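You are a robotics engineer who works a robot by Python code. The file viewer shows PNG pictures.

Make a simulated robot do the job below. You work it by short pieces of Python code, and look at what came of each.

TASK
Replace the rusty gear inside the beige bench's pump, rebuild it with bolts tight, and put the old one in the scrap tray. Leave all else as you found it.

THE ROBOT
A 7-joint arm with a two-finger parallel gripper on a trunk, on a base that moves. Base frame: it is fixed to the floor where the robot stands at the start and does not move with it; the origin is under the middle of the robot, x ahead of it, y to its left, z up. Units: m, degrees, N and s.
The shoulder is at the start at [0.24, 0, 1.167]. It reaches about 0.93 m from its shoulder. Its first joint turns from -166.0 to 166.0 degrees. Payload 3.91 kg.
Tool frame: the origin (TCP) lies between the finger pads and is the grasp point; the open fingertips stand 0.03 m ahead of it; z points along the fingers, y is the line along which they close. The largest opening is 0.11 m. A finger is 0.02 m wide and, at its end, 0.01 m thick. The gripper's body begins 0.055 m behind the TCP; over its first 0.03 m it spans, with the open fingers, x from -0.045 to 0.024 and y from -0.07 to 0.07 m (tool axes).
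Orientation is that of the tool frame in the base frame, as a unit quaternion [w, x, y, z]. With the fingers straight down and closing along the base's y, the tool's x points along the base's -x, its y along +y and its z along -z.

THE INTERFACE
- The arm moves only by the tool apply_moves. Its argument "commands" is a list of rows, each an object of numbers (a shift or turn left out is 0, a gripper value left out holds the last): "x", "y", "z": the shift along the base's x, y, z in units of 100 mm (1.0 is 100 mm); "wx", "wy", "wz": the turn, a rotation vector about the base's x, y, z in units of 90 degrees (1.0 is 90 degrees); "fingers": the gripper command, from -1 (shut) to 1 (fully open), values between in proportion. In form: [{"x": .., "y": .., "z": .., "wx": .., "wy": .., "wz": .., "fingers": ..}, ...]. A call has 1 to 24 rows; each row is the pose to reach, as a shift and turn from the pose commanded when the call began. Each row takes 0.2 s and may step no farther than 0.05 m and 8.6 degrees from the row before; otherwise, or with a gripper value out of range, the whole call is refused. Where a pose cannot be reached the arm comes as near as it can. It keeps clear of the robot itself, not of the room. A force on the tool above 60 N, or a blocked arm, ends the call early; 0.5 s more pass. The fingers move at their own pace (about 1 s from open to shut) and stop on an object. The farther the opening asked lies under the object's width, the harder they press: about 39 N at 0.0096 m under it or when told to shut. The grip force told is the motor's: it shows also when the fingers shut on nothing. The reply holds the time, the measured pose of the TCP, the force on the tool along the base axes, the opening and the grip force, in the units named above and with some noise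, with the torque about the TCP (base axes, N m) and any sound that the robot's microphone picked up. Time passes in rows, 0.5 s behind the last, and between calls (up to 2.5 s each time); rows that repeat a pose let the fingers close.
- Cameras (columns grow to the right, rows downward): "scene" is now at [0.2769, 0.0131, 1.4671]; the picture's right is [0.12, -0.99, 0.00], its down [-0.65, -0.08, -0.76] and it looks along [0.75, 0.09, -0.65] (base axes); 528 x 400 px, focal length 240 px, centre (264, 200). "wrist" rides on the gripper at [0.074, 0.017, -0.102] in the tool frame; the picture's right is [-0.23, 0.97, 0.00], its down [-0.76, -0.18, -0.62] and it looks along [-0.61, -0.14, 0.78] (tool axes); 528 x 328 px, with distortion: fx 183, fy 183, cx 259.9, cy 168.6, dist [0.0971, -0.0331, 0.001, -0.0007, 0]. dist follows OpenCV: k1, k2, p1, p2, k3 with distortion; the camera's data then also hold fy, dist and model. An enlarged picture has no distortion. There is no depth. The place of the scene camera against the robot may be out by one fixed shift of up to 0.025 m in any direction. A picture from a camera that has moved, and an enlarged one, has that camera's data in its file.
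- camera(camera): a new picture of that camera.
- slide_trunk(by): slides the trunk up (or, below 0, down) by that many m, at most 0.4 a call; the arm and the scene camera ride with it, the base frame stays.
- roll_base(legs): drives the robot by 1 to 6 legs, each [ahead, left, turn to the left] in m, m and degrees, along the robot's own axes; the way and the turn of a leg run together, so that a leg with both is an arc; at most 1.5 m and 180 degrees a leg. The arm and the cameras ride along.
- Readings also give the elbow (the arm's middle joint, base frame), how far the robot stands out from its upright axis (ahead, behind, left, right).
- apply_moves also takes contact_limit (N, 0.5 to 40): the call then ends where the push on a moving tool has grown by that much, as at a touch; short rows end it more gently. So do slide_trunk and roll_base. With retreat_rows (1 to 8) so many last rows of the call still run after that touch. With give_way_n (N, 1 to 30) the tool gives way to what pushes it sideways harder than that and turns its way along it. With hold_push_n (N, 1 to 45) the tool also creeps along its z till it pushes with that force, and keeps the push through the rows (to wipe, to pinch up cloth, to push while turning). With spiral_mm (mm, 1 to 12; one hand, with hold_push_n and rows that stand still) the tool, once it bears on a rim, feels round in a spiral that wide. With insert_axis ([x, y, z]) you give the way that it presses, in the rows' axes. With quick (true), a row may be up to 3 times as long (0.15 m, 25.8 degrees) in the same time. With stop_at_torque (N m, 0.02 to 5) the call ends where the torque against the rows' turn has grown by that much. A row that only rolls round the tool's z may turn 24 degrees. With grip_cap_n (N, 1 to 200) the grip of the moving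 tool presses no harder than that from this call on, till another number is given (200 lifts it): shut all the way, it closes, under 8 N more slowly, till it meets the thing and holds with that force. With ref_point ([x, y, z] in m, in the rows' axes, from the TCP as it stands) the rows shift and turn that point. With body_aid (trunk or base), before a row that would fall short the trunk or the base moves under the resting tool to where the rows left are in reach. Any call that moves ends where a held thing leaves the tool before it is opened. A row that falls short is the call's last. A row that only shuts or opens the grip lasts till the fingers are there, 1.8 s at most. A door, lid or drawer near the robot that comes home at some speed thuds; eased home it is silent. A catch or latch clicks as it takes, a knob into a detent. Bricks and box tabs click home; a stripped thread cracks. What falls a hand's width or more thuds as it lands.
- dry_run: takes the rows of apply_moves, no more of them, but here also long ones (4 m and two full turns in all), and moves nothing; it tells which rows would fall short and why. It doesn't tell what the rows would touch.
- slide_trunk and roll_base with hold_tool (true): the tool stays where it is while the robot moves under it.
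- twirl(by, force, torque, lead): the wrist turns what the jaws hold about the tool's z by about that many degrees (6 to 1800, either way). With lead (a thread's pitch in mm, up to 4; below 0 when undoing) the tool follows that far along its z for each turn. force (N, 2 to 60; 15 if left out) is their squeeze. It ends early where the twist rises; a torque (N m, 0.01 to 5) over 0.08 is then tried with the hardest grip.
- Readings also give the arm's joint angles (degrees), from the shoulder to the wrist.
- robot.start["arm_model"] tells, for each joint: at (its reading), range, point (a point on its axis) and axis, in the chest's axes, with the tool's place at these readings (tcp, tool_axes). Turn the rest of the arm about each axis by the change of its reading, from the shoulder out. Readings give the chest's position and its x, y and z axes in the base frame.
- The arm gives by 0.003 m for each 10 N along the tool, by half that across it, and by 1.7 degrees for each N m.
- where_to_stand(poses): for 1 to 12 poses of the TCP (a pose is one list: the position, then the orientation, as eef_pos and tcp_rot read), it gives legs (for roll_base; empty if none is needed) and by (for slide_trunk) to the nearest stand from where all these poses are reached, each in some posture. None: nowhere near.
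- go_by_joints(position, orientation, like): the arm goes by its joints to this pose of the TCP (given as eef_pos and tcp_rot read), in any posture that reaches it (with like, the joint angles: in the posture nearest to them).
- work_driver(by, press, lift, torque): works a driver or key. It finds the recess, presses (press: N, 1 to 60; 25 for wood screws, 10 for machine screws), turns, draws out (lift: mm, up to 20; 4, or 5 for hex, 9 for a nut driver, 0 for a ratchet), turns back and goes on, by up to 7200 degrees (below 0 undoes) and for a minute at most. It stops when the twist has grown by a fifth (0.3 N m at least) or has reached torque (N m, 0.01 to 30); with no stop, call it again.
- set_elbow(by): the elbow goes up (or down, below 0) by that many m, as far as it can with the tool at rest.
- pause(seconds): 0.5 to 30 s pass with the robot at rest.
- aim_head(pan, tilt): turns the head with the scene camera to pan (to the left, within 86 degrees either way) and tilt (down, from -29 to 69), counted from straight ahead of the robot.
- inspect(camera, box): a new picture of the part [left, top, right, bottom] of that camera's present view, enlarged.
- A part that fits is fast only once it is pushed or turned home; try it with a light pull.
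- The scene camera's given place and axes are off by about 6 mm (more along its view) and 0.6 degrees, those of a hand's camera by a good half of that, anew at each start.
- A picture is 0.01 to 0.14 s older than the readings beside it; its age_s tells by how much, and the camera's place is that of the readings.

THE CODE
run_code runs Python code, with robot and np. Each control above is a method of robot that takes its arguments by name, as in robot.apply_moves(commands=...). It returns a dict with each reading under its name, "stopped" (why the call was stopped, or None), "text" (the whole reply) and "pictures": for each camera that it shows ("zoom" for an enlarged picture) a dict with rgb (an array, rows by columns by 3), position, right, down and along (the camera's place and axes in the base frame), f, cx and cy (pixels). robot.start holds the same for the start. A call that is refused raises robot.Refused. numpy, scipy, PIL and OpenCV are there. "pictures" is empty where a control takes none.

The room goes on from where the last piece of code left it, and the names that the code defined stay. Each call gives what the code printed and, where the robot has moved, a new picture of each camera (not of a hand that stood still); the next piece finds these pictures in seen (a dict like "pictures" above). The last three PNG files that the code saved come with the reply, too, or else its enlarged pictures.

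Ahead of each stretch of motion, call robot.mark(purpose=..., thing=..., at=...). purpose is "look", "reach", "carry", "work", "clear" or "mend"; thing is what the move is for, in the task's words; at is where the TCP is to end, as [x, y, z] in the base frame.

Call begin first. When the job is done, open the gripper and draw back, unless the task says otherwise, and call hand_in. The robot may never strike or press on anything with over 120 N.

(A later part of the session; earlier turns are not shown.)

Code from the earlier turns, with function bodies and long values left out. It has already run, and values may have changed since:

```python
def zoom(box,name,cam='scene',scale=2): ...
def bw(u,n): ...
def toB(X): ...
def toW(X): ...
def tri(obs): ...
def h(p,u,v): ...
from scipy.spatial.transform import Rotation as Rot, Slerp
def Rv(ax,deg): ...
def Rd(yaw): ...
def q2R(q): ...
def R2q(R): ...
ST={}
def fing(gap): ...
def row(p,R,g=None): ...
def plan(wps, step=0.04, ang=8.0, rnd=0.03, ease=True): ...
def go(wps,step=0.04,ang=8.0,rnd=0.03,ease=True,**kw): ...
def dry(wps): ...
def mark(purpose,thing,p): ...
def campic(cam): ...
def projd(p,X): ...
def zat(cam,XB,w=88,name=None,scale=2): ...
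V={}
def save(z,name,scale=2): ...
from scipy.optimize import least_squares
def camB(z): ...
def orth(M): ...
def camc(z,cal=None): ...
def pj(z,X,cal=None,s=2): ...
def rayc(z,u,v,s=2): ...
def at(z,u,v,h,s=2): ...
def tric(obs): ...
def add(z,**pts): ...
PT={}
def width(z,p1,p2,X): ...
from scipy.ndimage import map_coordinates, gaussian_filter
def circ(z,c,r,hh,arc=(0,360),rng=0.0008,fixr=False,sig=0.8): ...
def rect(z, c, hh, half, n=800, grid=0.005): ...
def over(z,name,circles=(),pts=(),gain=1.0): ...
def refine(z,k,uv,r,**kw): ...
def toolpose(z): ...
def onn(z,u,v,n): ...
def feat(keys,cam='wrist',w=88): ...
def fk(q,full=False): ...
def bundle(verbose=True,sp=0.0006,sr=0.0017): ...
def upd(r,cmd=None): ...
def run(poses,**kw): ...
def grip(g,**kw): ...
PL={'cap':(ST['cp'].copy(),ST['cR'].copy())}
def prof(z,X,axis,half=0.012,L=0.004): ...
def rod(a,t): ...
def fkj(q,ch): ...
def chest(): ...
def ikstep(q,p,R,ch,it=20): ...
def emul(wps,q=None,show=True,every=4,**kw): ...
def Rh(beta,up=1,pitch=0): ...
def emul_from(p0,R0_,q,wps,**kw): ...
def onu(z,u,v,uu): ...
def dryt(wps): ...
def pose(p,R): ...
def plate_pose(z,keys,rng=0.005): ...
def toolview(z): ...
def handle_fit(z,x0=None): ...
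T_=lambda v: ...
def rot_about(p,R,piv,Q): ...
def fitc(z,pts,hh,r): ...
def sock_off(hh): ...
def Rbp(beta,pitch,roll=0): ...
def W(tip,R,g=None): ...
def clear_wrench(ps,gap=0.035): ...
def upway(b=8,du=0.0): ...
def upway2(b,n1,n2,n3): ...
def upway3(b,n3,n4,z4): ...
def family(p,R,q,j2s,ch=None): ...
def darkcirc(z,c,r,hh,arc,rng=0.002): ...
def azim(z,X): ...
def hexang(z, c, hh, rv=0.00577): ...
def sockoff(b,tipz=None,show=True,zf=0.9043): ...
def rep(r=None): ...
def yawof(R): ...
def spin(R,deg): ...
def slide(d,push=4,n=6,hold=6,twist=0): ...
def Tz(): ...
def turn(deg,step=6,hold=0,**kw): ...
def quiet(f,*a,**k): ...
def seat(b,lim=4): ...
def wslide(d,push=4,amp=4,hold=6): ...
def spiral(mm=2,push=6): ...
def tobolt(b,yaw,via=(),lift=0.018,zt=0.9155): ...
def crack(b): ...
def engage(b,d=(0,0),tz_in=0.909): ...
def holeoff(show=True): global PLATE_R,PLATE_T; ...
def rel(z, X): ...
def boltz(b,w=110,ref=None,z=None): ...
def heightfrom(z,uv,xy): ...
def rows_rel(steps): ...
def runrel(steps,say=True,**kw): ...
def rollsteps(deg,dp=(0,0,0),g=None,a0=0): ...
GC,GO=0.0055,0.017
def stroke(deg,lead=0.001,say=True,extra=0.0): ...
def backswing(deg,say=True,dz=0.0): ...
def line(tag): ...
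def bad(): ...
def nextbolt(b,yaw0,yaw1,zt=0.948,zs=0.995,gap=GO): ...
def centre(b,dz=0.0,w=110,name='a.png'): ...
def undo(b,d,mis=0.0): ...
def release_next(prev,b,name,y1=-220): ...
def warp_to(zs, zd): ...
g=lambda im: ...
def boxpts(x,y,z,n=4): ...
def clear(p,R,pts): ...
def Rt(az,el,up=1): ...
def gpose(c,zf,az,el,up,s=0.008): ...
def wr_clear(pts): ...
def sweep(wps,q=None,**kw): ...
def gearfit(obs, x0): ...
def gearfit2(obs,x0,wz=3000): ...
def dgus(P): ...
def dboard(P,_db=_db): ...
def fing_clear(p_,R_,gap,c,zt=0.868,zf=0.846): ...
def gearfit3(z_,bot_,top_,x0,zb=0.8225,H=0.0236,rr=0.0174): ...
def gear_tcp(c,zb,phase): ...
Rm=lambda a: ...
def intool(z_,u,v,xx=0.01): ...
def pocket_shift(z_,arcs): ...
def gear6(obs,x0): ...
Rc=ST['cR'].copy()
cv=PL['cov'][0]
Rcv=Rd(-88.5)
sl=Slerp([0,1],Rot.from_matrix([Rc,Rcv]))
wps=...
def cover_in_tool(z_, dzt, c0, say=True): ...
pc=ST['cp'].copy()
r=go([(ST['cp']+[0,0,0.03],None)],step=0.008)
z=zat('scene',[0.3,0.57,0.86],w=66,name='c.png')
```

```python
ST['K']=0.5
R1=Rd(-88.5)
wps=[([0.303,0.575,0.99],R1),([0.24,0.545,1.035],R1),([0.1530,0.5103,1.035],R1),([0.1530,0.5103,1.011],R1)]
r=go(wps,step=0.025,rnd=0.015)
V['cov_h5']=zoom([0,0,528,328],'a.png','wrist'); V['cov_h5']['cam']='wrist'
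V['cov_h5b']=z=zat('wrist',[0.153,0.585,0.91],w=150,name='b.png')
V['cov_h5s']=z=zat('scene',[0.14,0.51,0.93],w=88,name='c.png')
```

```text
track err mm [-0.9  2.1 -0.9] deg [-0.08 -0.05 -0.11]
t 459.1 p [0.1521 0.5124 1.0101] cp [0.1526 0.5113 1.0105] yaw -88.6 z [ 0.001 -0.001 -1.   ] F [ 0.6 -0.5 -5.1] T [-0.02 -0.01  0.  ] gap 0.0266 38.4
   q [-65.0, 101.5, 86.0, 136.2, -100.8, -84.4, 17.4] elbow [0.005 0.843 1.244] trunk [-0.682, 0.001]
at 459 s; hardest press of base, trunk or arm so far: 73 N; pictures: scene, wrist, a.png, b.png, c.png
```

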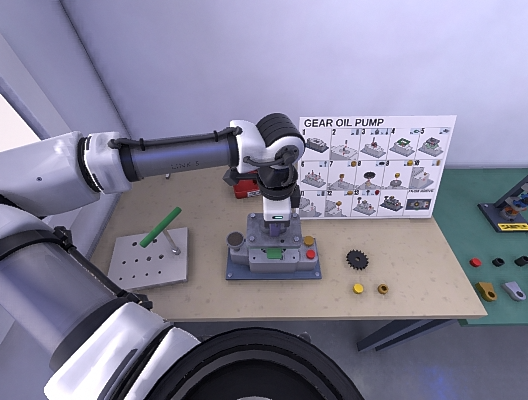

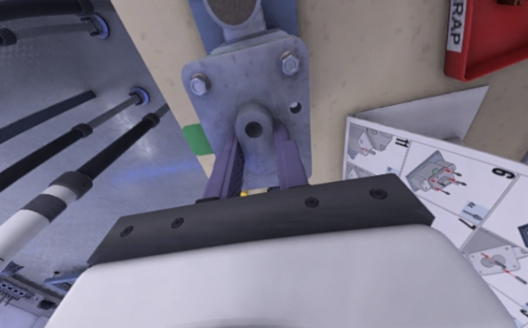

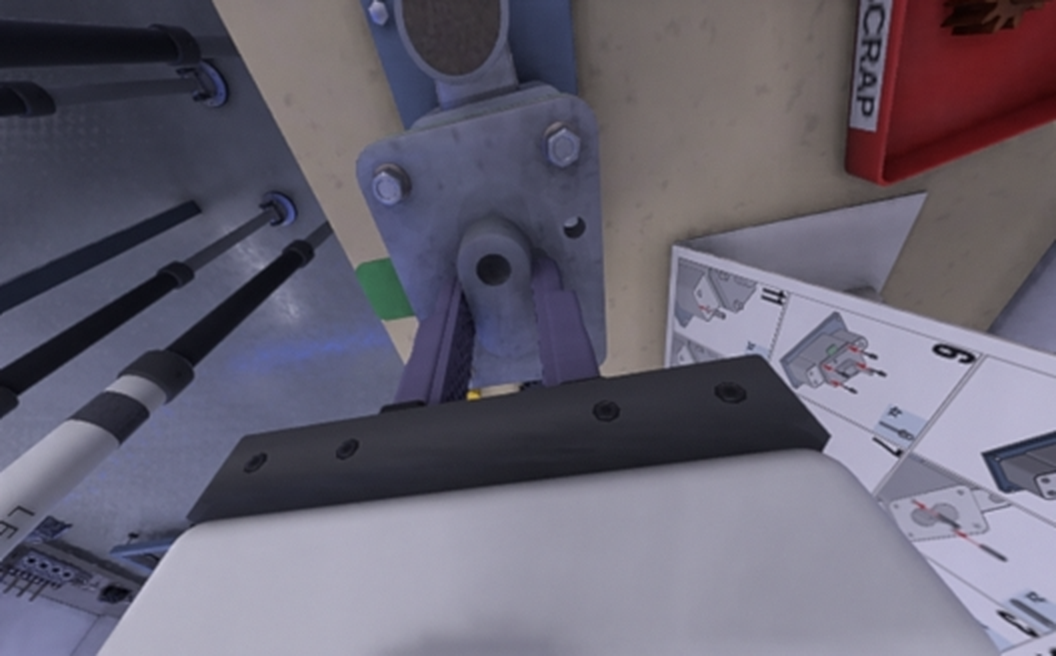

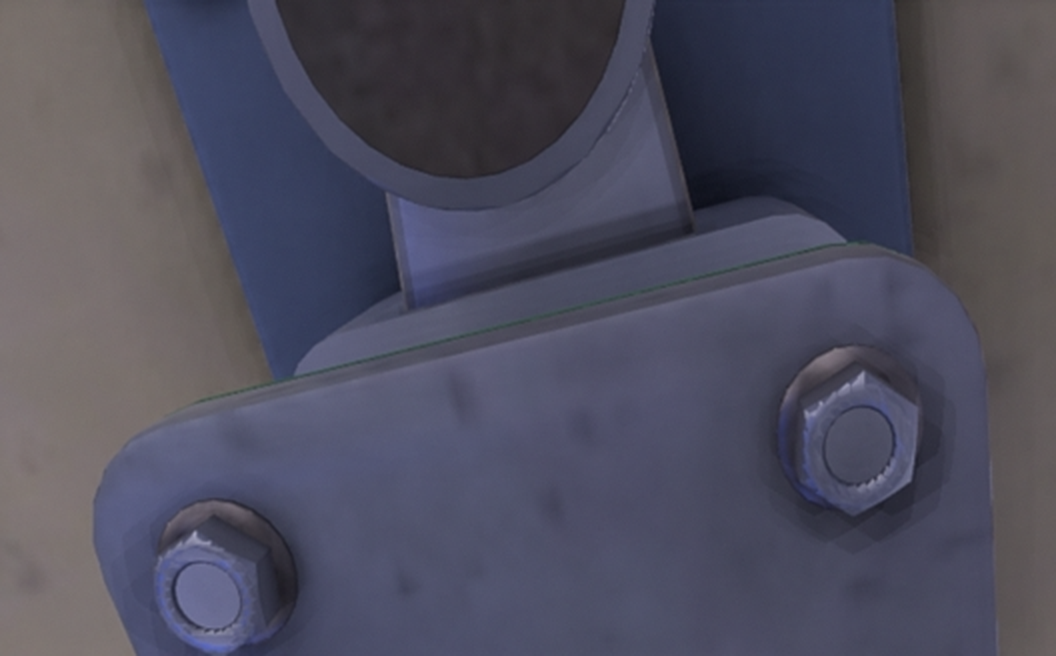

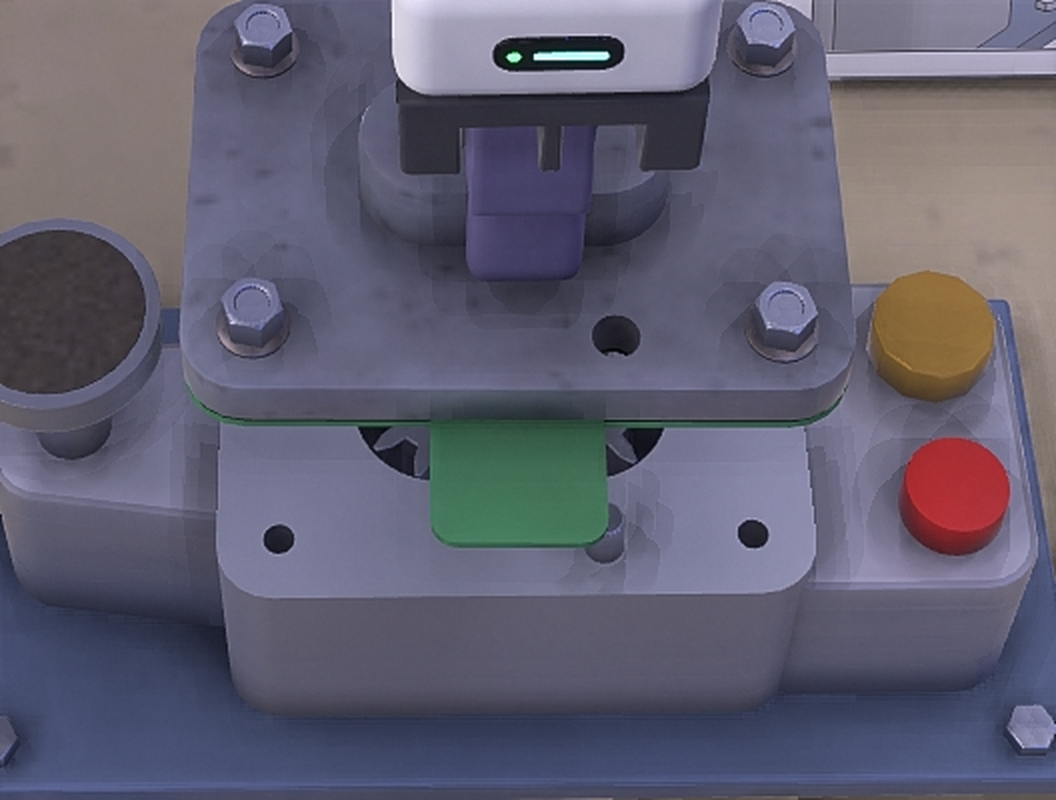

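```python
zs=zat('scene',[0.152,0.605,0.93],w=44); zs2=zat('scene',[0.123,0.51,0.92],w=66)
zw=zat('wrist',[0.152,0.60,0.931],w=110); zw2=zat('wrist',[0.165,0.53,0.99],w=150)
def fitcirc(z_,c,r0,hh,rng=0.003,arc=(0,360)):
    c2,r2,q=circ(z_,c,r0,hh,rng=rng,arc=arc); c2,r2,q=circ(z_,c2[:2],r2,hh,rng=0.0007,arc=arc); return c2,r2,q
for hh in (0.931,):
    a=fitcirc(zs,[0.153,0.606],0.0185,hh,0.002); b=fitcirc(zw,[0.152,0.605],0.0185,hh,0.002); print('strainer scene',a,'wrist',b)
    c_=fitcirc(V['w2_c'],[0.152,0.605],0.0185,hh,0.002); print('  old wrist',c_)
hL=fitcirc(zs2,[0.1228,0.56],0.003,0.8905,0.0015); hR=fitcirc(zs2,[0.1241,0.4623],0.003,0.8905,0.0015); print(hL,hR)
pt,Rt_=toolpose(zw2); zt=pt[2]-0.034
dF=fitcirc(zs2,[0.1207,0.4935],0.0043,zt); print('cover dowel hole F (scene)',dF)
bore=fitcirc(zw2,[0.1525,0.528],0.0065,zt+0.0186); dB=fitcirc(zw2,[0.185,0.531],0.0043,zt); print('bore',bore,'dB',dB)
pw=np.mean([toolpose(campic('wrist'))[0] for _ in range(6)],0); print(pw)
Xs=(hL[0]+hR[0])/2; ctr_s=Xs[:2]+0.0309*np.array([np.cos(0.014),np.sin(0.014)]); print('pump centre (scene)',ctr_s,'strainer rel',a[0][:2]-ctr_s)
ctr_w=b[0][:2]-(a[0][:2]-ctr_s)-(toolpose(zw)[0]-pt)[:2]; print('pump centre (wrist)',ctr_w,'bore offset mm',((bore[0][:2]-ctr_w-[-0.0002,0.01515])*1e3).round(2),'dB',((dB[0][:2]-ctr_w-[0.0326,0.0184])*1e3).round(2))
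print('scene: dowel hole offset mm',((dF[0][:2]-ctr_s-[-0.0326,-0.0184])*1e3).round(2))
```

```text
strainer scene (array([0.1524, 0.6053, 0.931 ]), np.float64(0.018944814195217586), 3.7129071025102286e-05) wrist (array([0.152 , 0.6037, 0.931 ]), np.float64(0.018665191314952635), 2.3982502878781512e-05)
  old wrist (array([0.1514, 0.6035, 0.931 ]), np.float64(0.018742571275630525), 2.602507089346206e-05)
(array([0.1224, 0.56  , 0.8905]), np.float64(0.0032004348661033065), 2.2857901334478843e-05) (array([0.1238, 0.4623, 0.8905]), np.float64(0.003214010600089949), 2.294980008547073e-05)
cover dowel hole F (scene) (array([0.1207, 0.4958, 0.9762]), np.float64(0.004406629457974637), 1.6472152048992118e-05)
bore (array([0.1527, 0.5281, 0.9948]), np.float64(0.006506214844470416), 1.6266617867744913e-05) dB (array([0.1852, 0.5304, 0.9762]), np.float64(0.004387993585383706), 1.5319750544782334e-05)
[0.1525 0.5119 1.0102]
pump centre (scene) [0.154  0.5116] strainer rel [-0.0017  0.0937]
pump centre (wrist) [0.1537 0.5101] bore offset mm [-0.8   2.88] dB [-1.06  1.87]
scene: dowel hole offset mm [-0.76  2.61]
at 459 s; hardest press of base, trunk or arm so far: 73 N; pictures: 962_zoom.png, 964_zoom.png, 966_zoom.png
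```

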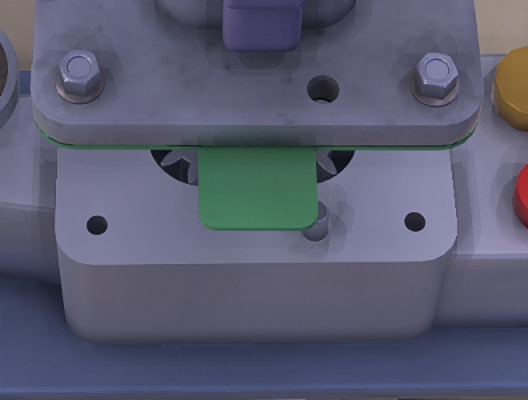

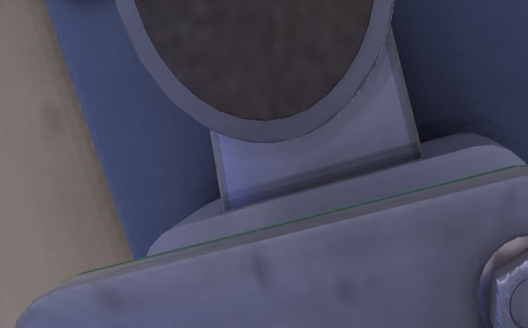

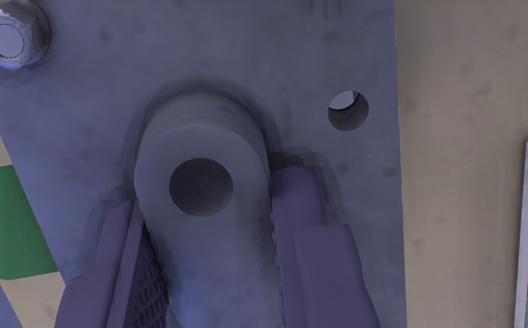

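```python
ST['K']=0.0
pc=ST['cp'].copy(); R1=spin(ST['cR'],0.3); d=np.array([0.0007,-0.0022,0])
r=go([(pc+d+[0,0,-0.002],R1),(pc+d+[0,0,-0.049],R1)],step=0.005,rnd=0,contact_limit=6)
V['cov_d1']=zw=zat('wrist',[0.153,0.53,0.93],w=220,name='b.png')
V['cov_d1s']=zs2=zat('scene',[0.123,0.51,0.90],w=66,name='c.png')
```

```text
track err mm [1.1 0.1 1.2] deg [-0.02  0.16  0.08]
t 461.9 p [0.1544 0.5092 0.9628] cp [0.1533 0.5091 0.9615] yaw -88.2 z [-0.002 -0.001 -1.   ] F [-1.1  0.4 -3.9] T [ 0.03  0.03 -0.02] gap 0.0266 39.4
   q [-63.2, 99.1, 93.4, 136.4, -93.9, -81.1, 15.5] elbow [0.013 0.837 1.225] trunk [-0.682, 0.001]
at 462 s; hardest press of base, trunk or arm so far: 73 N; pictures: scene, wrist, b.png, c.png
```

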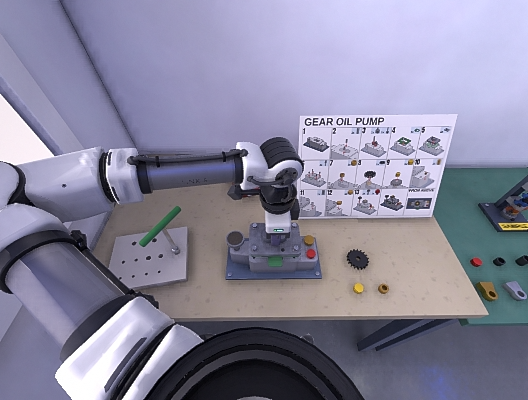

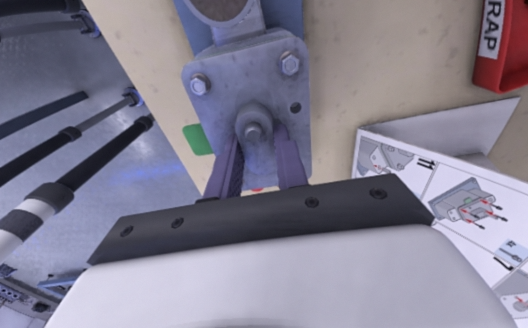

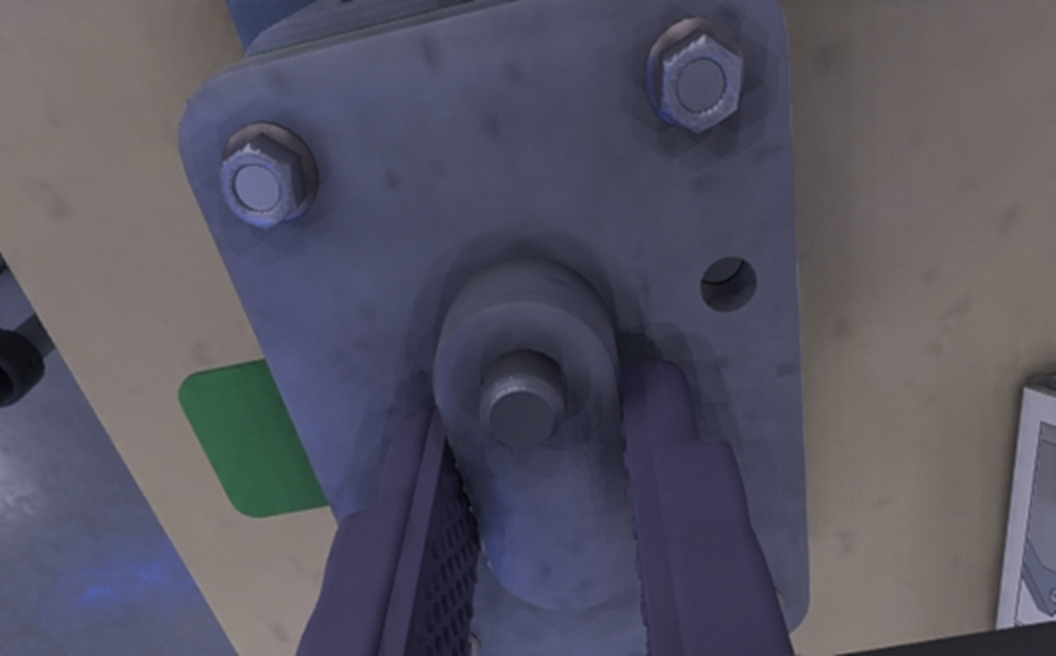

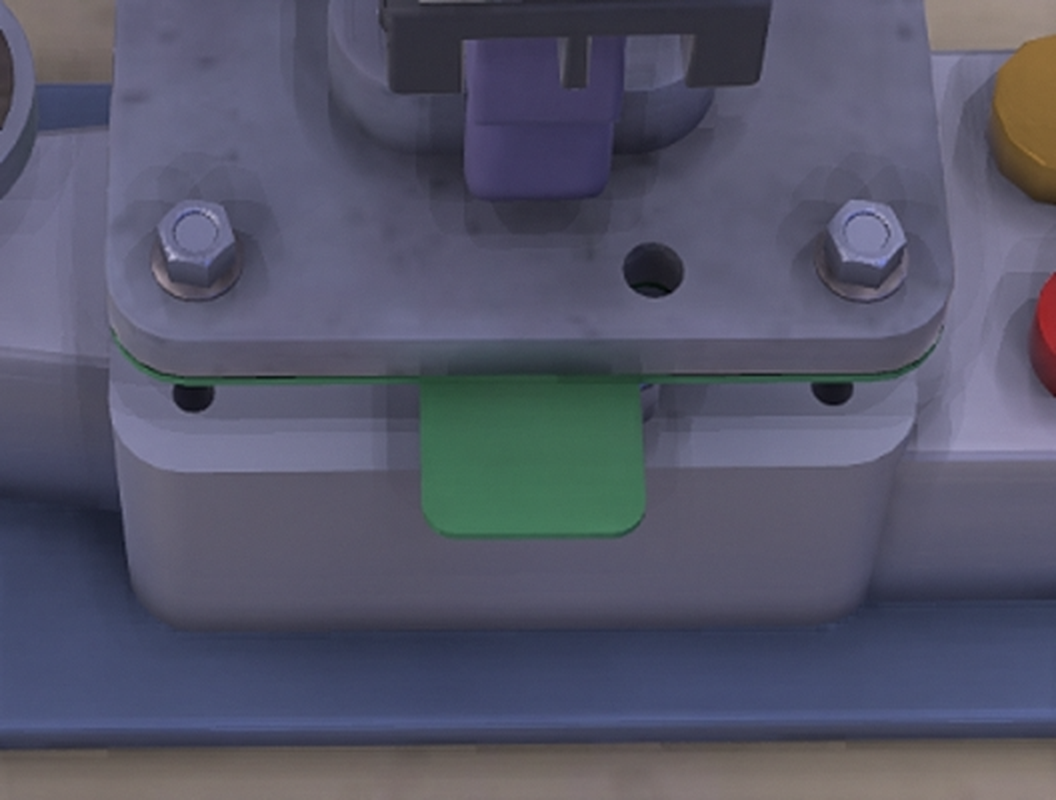

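```python
def linefit(z_,A,B,rng=0.0012,n=40,sig=0.8):
    A,B=np.array(A,float),np.array(B,float); im=gaussian_filter(z_['rgb'].astype(float),(sig,sig,0)); e=(B-A)/np.linalg.norm(B-A); nn=np.array([-e[1],e[0],0])
    t=np.linspace(0,1,n); ds=np.linspace(-rng,rng,61); X=A+t[:,None,None]*(B-A)+ds[None,:,None]*nn; uv=pj(z_,X,s=1)-0.5
    pr=np.stack([map_coordinates(im[...,k],[uv[...,1],uv[...,0]],order=3,mode='nearest') for k in range(3)],-1)
    g=np.linalg.norm(np.gradient(pr,axis=1),axis=-1); j=g.argmax(1); L=np.linalg.norm(B-A)
    s=least_squares(lambda x:x[0]+x[1]*(t-0.5)*L-ds[j],[0,0],loss='cauchy',f_scale=0.00005,x_scale=[1e-3,1e-2])
    return ((A+B)/2+nn*s.x[0]).round(4),round(float(np.degrees(np.arctan2(e[1],e[0])+s.x[1])),2),round(float(np.median(np.abs(s.fun))*1e3),3)
zt=ST['p'][2]-0.034
P=lambda u,v,hh: at(zs2,u,v,hh)
print('scene housing',linefit(zs2,P(190,471,0.8905),P(830,465,0.8905)),' cover top edge',linefit(zs2,P(190,340,zt),P(870,339,zt)))
zw=zat('wrist',[0.153,0.572,0.91],w=150,name='a.png')
print(at(zw,0,0,0.9) if False else '')
for nm,A,B in (('cover left top edge',[0.123,0.5705,zt],[0.183,0.5718,zt]),('housing left',[0.125,0.5705,0.8905],[0.181,0.5715,0.8905])):
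    print(nm,linefit(zw,A,B,0.002)); 
print('cover back edge',linefit(V['cov_d1'],[0.1955,0.49,zt],[0.194,0.555,zt],0.002))
print('ref seated: cover back edge',linefit(V['cov_on'],[0.1955,0.49,0.9034],[0.194,0.54,0.9034],0.002),linefit(V['cov_pre'],[0.1955,0.49,0.9034],[0.194,0.54,0.9034],0.002))
```

```text
scene housing (array([0.1102, 0.512 , 0.8905]), -89.23, 0.063)  cover top edge (array([0.1121, 0.5103, 0.9288]), -89.59, 0.018)

cover left top edge (array([0.153 , 0.5711, 0.9288]), 0.35, 1.066)
housing left (array([0.153 , 0.5729, 0.8905]), 0.28, 0.047)
cover back edge (array([0.196 , 0.5225, 0.9288]), 93.61, 0.499)
ref seated: cover back edge (array([0.1963, 0.515 , 0.9034]), 90.51, 0.048) (array([0.1967, 0.5151, 0.9034]), 91.72, 0.006)
at 462 s; hardest press of base, trunk or arm so far: 73 N; pictures: a.png
```

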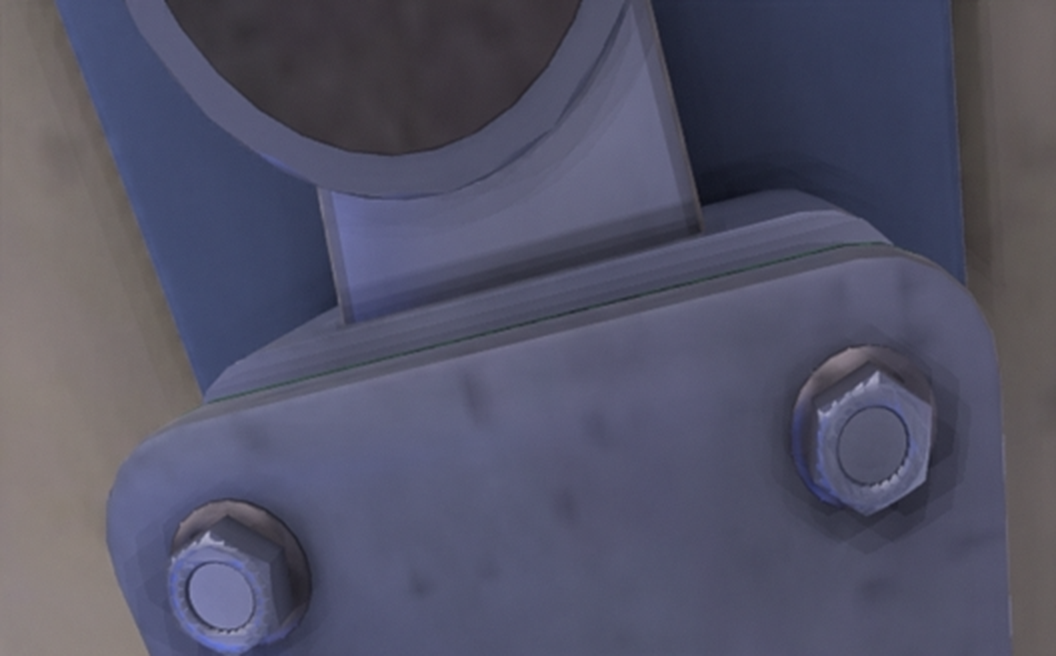

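```python
mark('work','pump cover',[0.1535,0.5098,0.937])
pc=ST['cp'].copy(); R1=spin(ST['cR'],0.25); d=np.array([-0.0002,0.0002,0])
r=go([(pc+d+[0,0,-0.002],R1),(np.r_[(pc+d)[:2],0.931],R1)],step=0.003,rnd=0,contact_limit=8)
V['cov_d2']=zw=zat('wrist',[0.153,0.52,0.905],w=170,name='b.png')
V['cov_d2s']=zs2=zat('scene',[0.14,0.51,0.90],w=88,name='c.png')
```

```text
t 464.0 p [0.1536 0.5089 0.9489] cp [0.1532 0.5092 0.9489] yaw -88.2 z [ 0.002  0.001 -1.   ] F [-0.1  0.3 -2.5] T [ 0.04 -0.   -0.01] gap 0.0266 38.7
   q [-62.9, 98.0, 95.6, 136.5, -91.3, -80.4, 14.9] elbow [0.019 0.842 1.214] trunk [-0.682, 0.001]
   >> stopped in row 8: the force on the tool changed by as much as was asked; the commanded pose now lies on the row's line, as far along as the tool got
at 464 s; hardest press of base, trunk or arm so far: 73 N; pictures: scene, wrist, b.png, c.png
```

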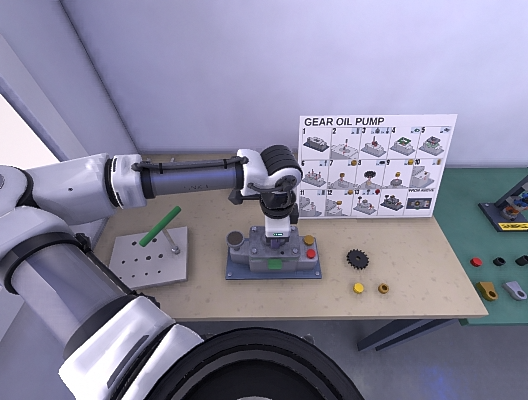

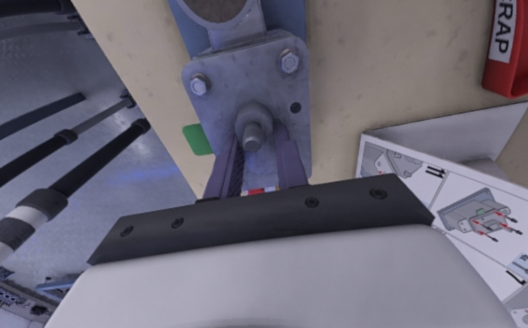

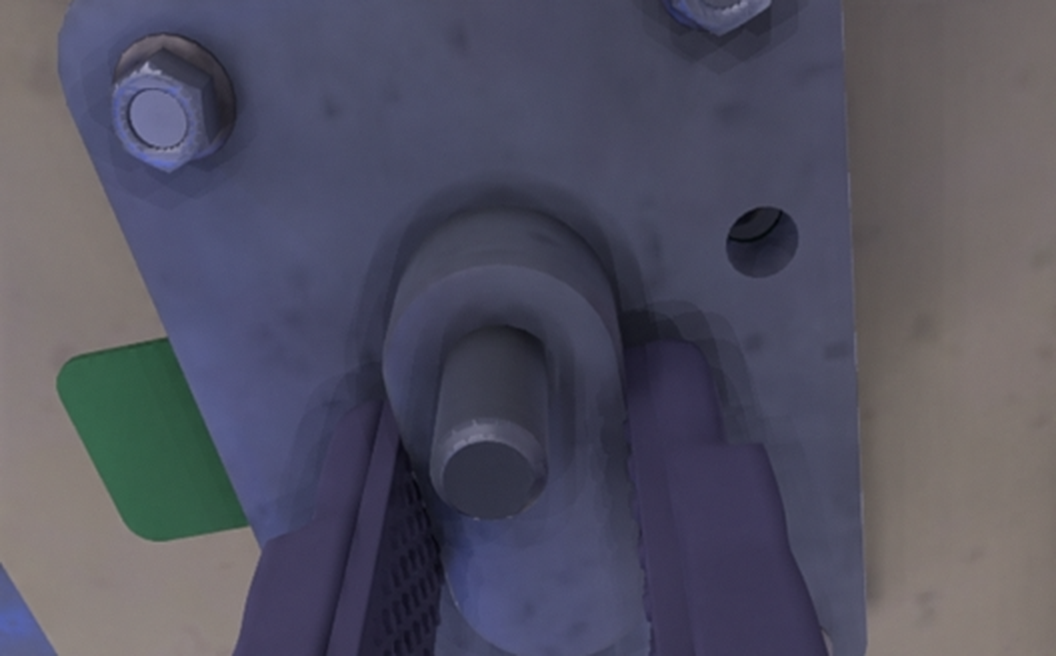

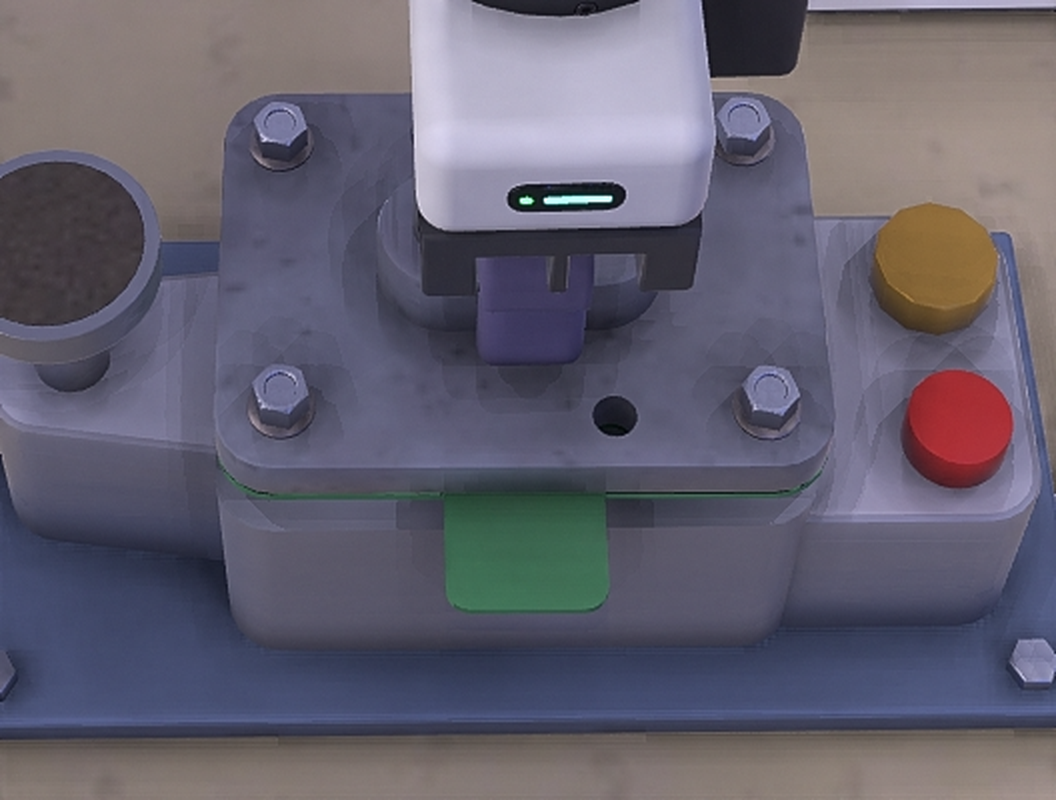

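```python
zt=ST['p'][2]-0.034
za=zat('wrist',[0.186,0.528,zt-0.004],w=88,name='a.png'); zb=zat('scene',[0.121,0.495,zt-0.004],w=88//2,name='b.png')
zs2=zat('scene',[0.123,0.51,0.90],w=66)
def cover_state(zs2,zt):
    P=lambda u,v,hh: at(zs2,u,v,hh)
    dF=fitcirc(zs2,[0.1215,0.493],0.0043,zt); print('dF',dF)
    print('cover front edge',linefit(zs2,[0.1105,0.56,zt],[0.1118,0.462,zt],0.002)); print('housing front',linefit(zs2,[0.1095,0.56,0.8905],[0.1109,0.465,0.8905],0.001))
cover_state(zs2,zt)
zw=V['cov_d2']; pt,Rt_=toolpose(zw); zt_=pt[2]-0.034
for nm,z_,zc in (('now',zw,zt_),('ref',V['cov_pre'],0.9034)):
    sh=fitcirc(z_,[0.1535,0.5255],0.0044,0.958,0.0015); dB=fitcirc(z_,[0.186,0.5285],0.0043,zc); print(nm,'shaft top',sh,'dB',dB,'dB-shaft',((dB[0]-sh[0])*1e3).round(2))
print('dowel B in open view',fitcirc(V['old_hov'],[0.1865,0.529],0.003,0.9035,0.001),fitcirc(V['old_hov'],[0.154,0.526],0.0044,0.958,0.0015))
print('dowel F in open scene',at(V['newin'],660,564,0.9035),fitcirc(V['newin'],[0.1241,0.4623],0.003,0.8905,0.0015),fitcirc(zs2,[0.1241,0.4623],0.003,0.8905,0.0015))
```

```text
dF (array([0.1227, 0.4926, 0.9149]), np.float64(0.004404735725396733), 1.720151032004071e-05)
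cover front edge (array([0.1116, 0.511 , 0.9149]), -89.63, 0.028)
housing front (array([0.1105, 0.5125, 0.8905]), -88.68, 0.163)
now shaft top (array([0.1525, 0.5265, 0.958 ]), np.float64(0.004469797806304477), 2.4346377832433686e-05) dB (array([0.1855, 0.5276, 0.9151]), np.float64(0.004374559645902075), 1.3307147808290242e-05) dB-shaft [ 32.91   1.1  -42.85]
ref shaft top (array([0.1533, 0.5262, 0.958 ]), np.float64(0.0044551291954876265), 1.8978769189065222e-05) dB (array([0.186 , 0.528 , 0.9034]), np.float64(0.0043750241744082855), 1.5518349544212524e-06) dB-shaft [ 32.69   1.79 -54.6 ]
dowel B in open view (array([0.1856, 0.5287, 0.9035]), np.float64(0.003361827921822127), 7.12292210397775e-05) (array([0.1541, 0.5254, 0.958 ]), np.float64(0.004698450043865329), 6.321483428793345e-05)
dowel F in open scene [0.1208 0.4935 0.9035] (array([0.124 , 0.4622, 0.8905]), np.float64(0.0032393696433633077), 2.2632437752419504e-05) (array([0.1214, 0.4615, 0.8905]), np.float64(0.0029503173216081625), 7.219499974964744e-05)
at 464 s; hardest press of base, trunk or arm so far: 73 N; pictures: a.png, b.png
```

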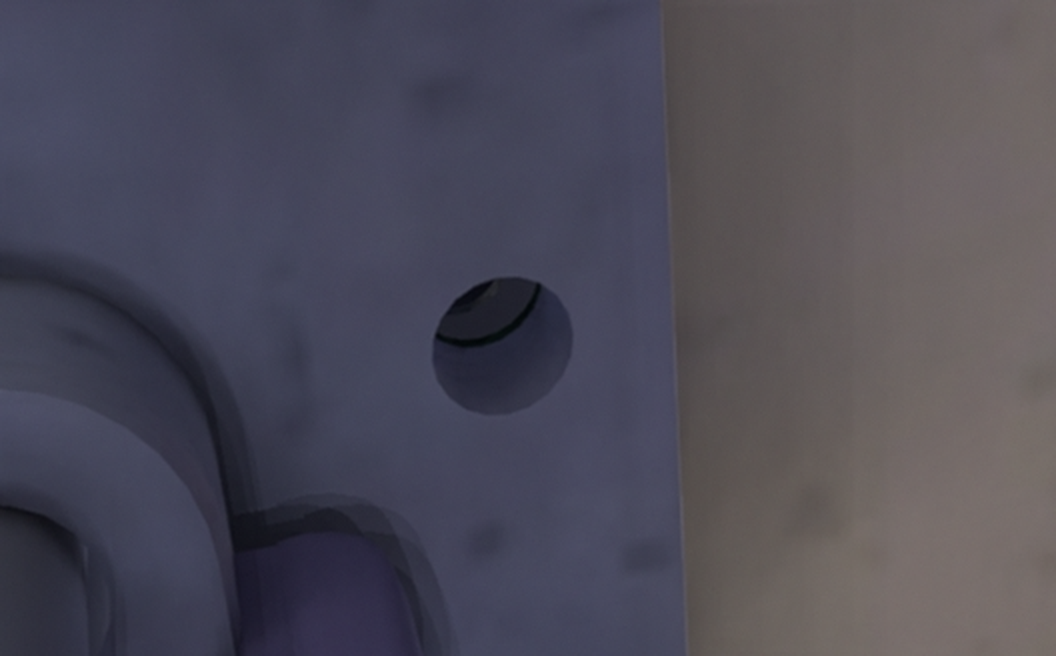

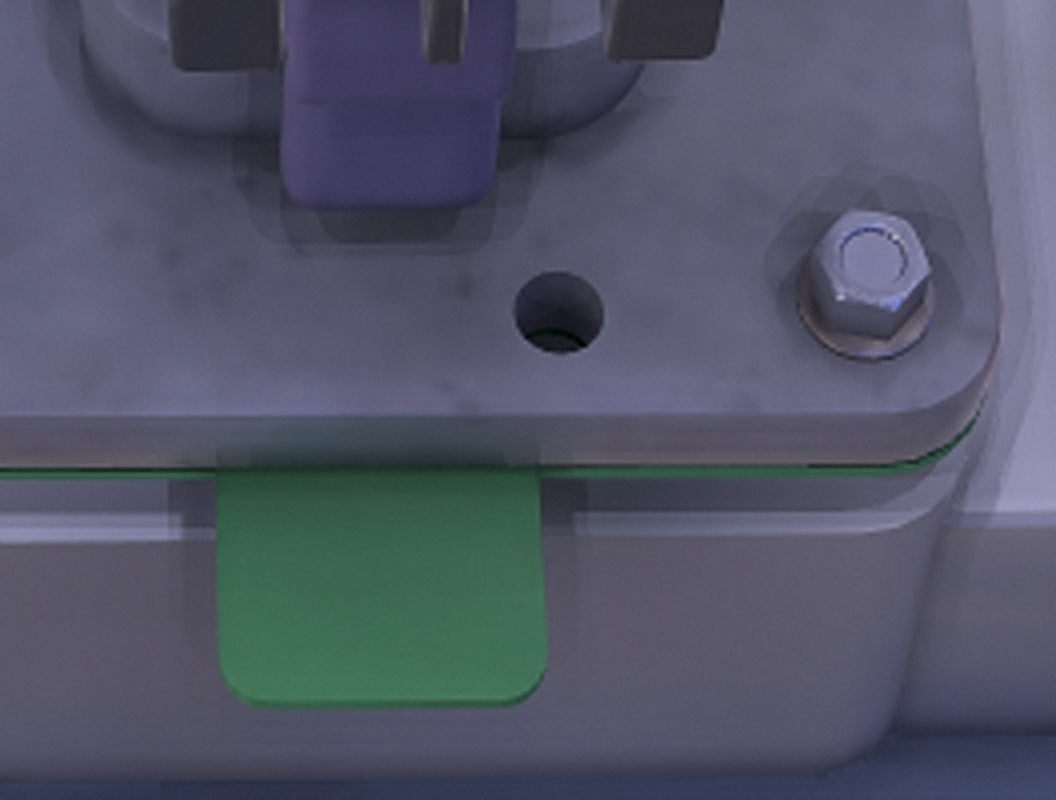

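```python
pc=ST['cp'].copy(); R1=spin(ST['cR'],0.35); d=np.array([-0.0003,0.0011,0])
r=go([(pc+d+[0,0,0.0003],R1),(np.r_[(pc+d)[:2],0.931],R1)],step=0.002,rnd=0,ease=False,contact_limit=9)
V['cov_d3']=zw=zat('wrist',[0.153,0.52,0.905],w=170,name='b.png')
V['cov_d3s']=zs2=zat('scene',[0.14,0.51,0.90],w=88,name='c.png')
```

```text
t 466.6 p [0.1538 0.5094 0.9372] cp [0.153  0.5099 0.9373] yaw -87.8 z [-0.    -0.002 -1.   ] F [-0.7 -0.1 -2.3] T [ 0.06  0.01 -0.06] gap 0.0266 39.4
   q [-62.9, 96.9, 97.3, 136.4, -89.5, -79.9, 14.5] elbow [0.019 0.838 1.203] trunk [-0.682, 0.001]
   >> stopped in row 10: the force on the tool changed by as much as was asked; the commanded pose now lies on the row's line, as far along as the tool got
at 467 s; hardest press of base, trunk or arm so far: 73 N; pictures: scene, wrist, b.png, c.png
```

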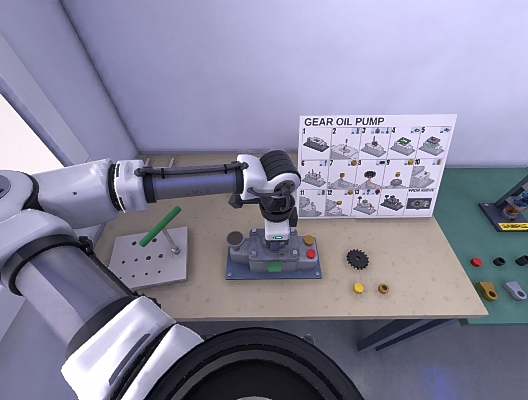

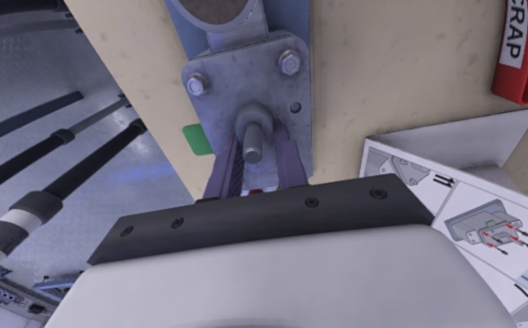

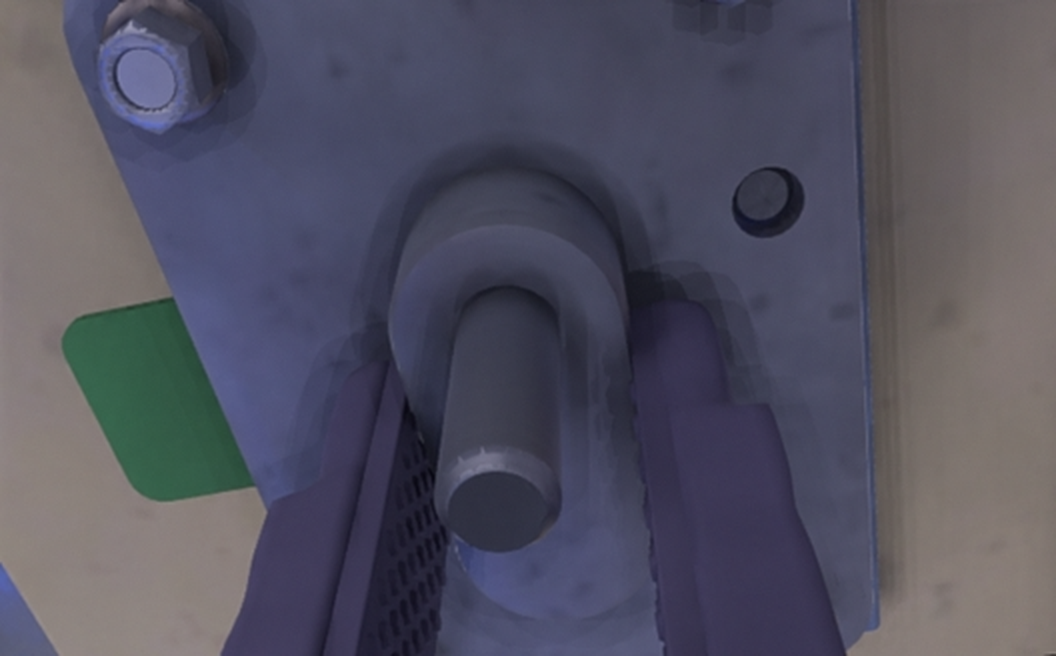

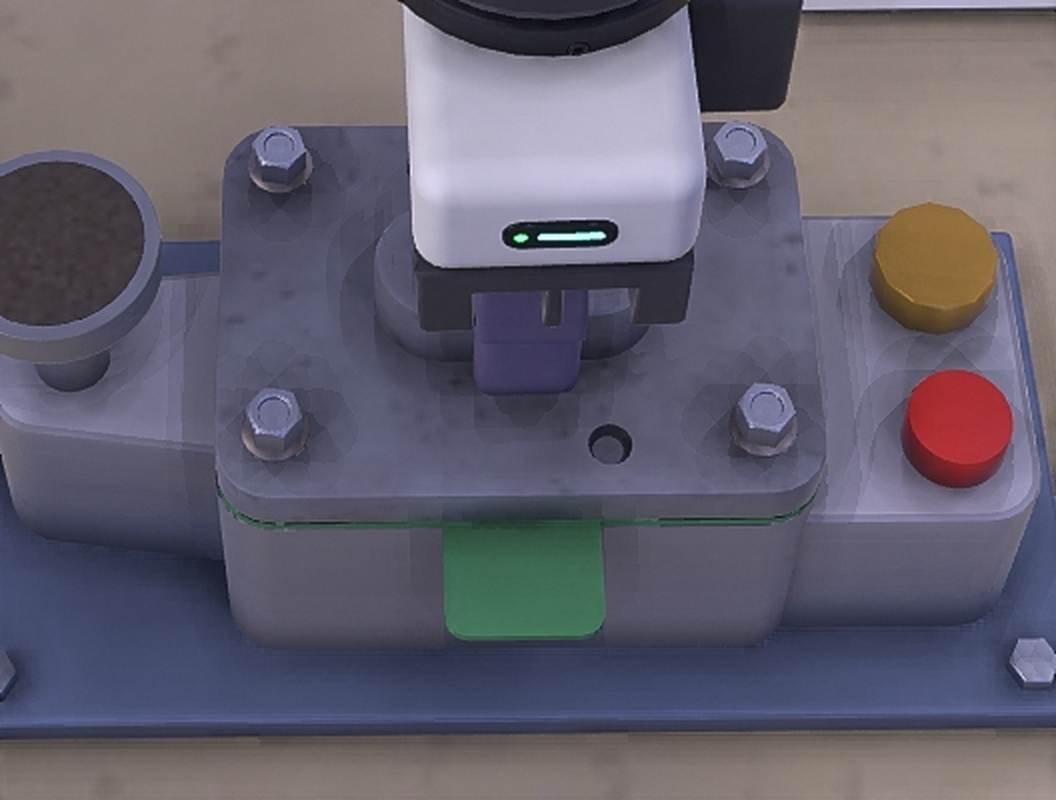

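```python
pc=ST['cp'].copy(); z0=ST['p'][2]
r=run([(pc+[0.0002,0,-0.003],ST['cR'],None),(pc+[0.0002,0,-0.0065],ST['cR'],None)])
print('went down',(z0-ST['p'][2])*1e3)
V['cov_d4']=zw=zat('wrist',[0.153,0.52,0.905],w=170,name='b.png')
zs=zat('scene',[0.125,0.51,0.895],w=66,name='c.png')
print(GC,GO)
```

```text
track err mm [ 0.6 -0.6  6.4] deg [-0.09  0.04 -0.11]
t 467.1 p [0.1538 0.5094 0.9372] cp [0.1532 0.5099 0.9308] yaw -87.8 z [-0.    -0.002 -1.   ] F [ 0.1  0.8 13.7] T [0.01 0.11 0.01] gap 0.0266 39.0
   q [-62.8, 96.7, 97.4, 136.2, -89.4, -80.0, 14.6] elbow [0.018 0.84  1.204] trunk [-0.682, 0.001]
went down 0.002702370092810824
0.0055 0.017
at 467 s; hardest press of base, trunk or arm so far: 73 N; pictures: scene, wrist, b.png, c.png
```

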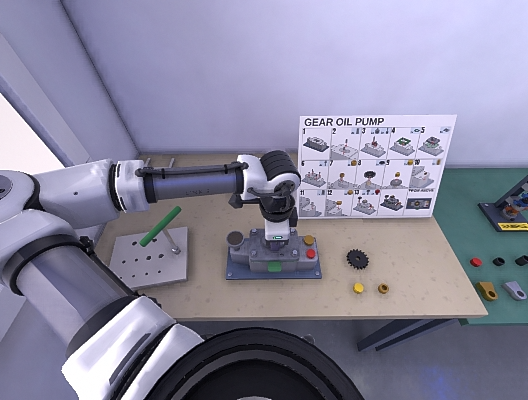

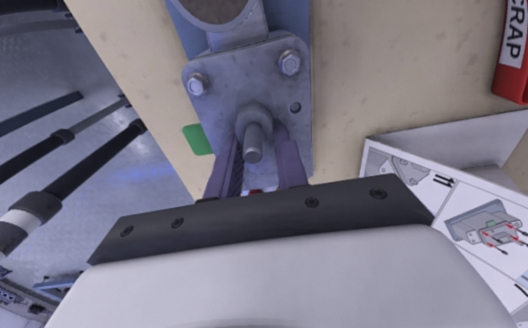

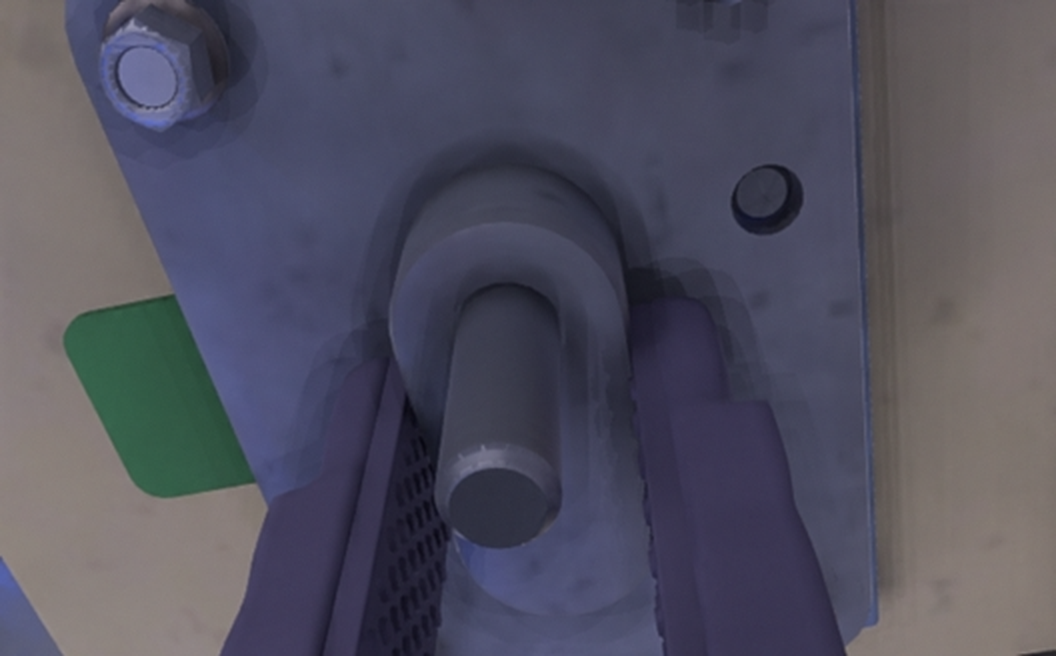

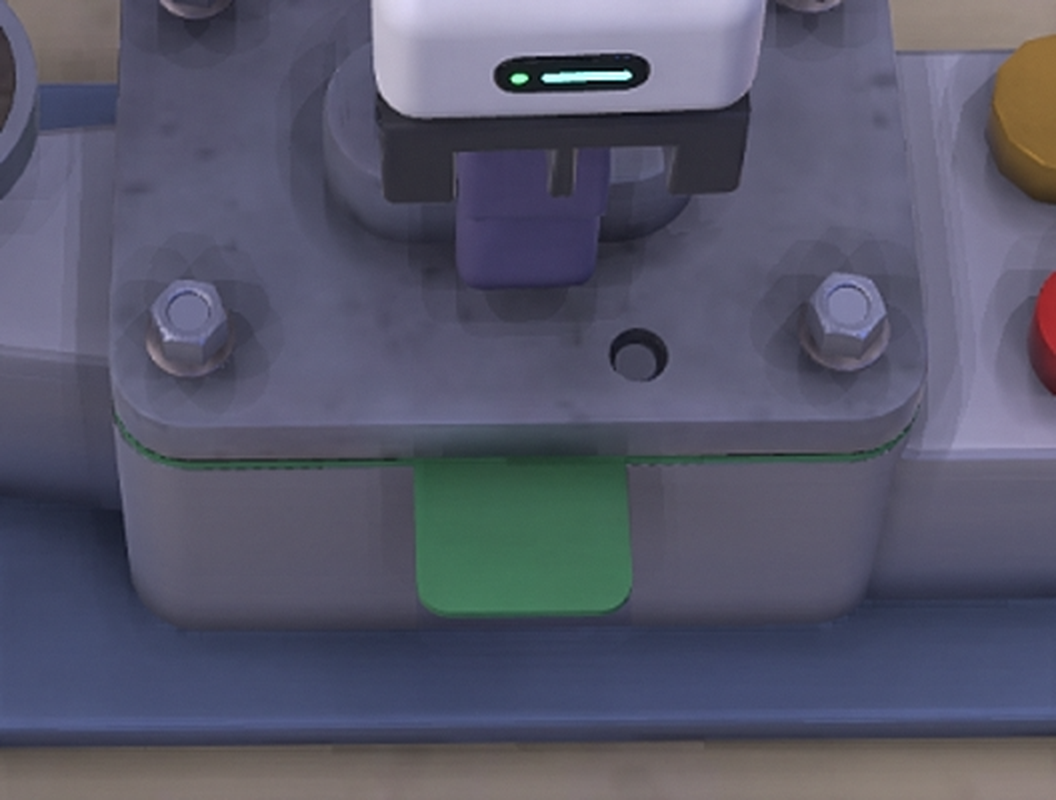

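```python
mark('clear','pump cover',[0.153,0.51,0.99])
pc=ST['cp'].copy()
r=quiet(run,[(pc+[0,0,0.0055],ST['cR'],None),(pc+[0,0,0.0055],ST['cR'],0.036)])
r=robot.set_elbow(by=-0.10); upd(r); rep()
if ST['r']['joint angles'][1]>86: print(r['text'])
HX={}
for b in ('FR','FL'):
    z=zat('scene',PT[b]+[0,0,0.004],44); HX[b]=hexang(z,PT[b]+[0.001,0.001,0],0.915); print(b,HX[b])
```

```text
t 468.9 p [0.1532 0.5096 0.9365] cp [0.1532 0.5096 0.9365] yaw -87.8 z [-0.001 -0.004 -1.   ] F [0.2 0.3 0.3] T [0.01 0.   0.01] gap 0.0355 0.2
   q [-64.1, 80.0, 90.9, 136.4, -82.5, -96.4, 15.7] elbow [0.011 0.841 1.105] trunk [-0.682, 0.001]
FR (np.float64(21.0), array([0.1247, 0.4622]), np.float64(6.129735344499109))
FL (np.float64(24.0), array([0.1232, 0.5602]), np.float64(5.618414341959523))
at 469 s; hardest press of base, trunk or arm so far: 73 N; pictures: scene, wrist, 1014_zoom.png, 1016_zoom.png
```

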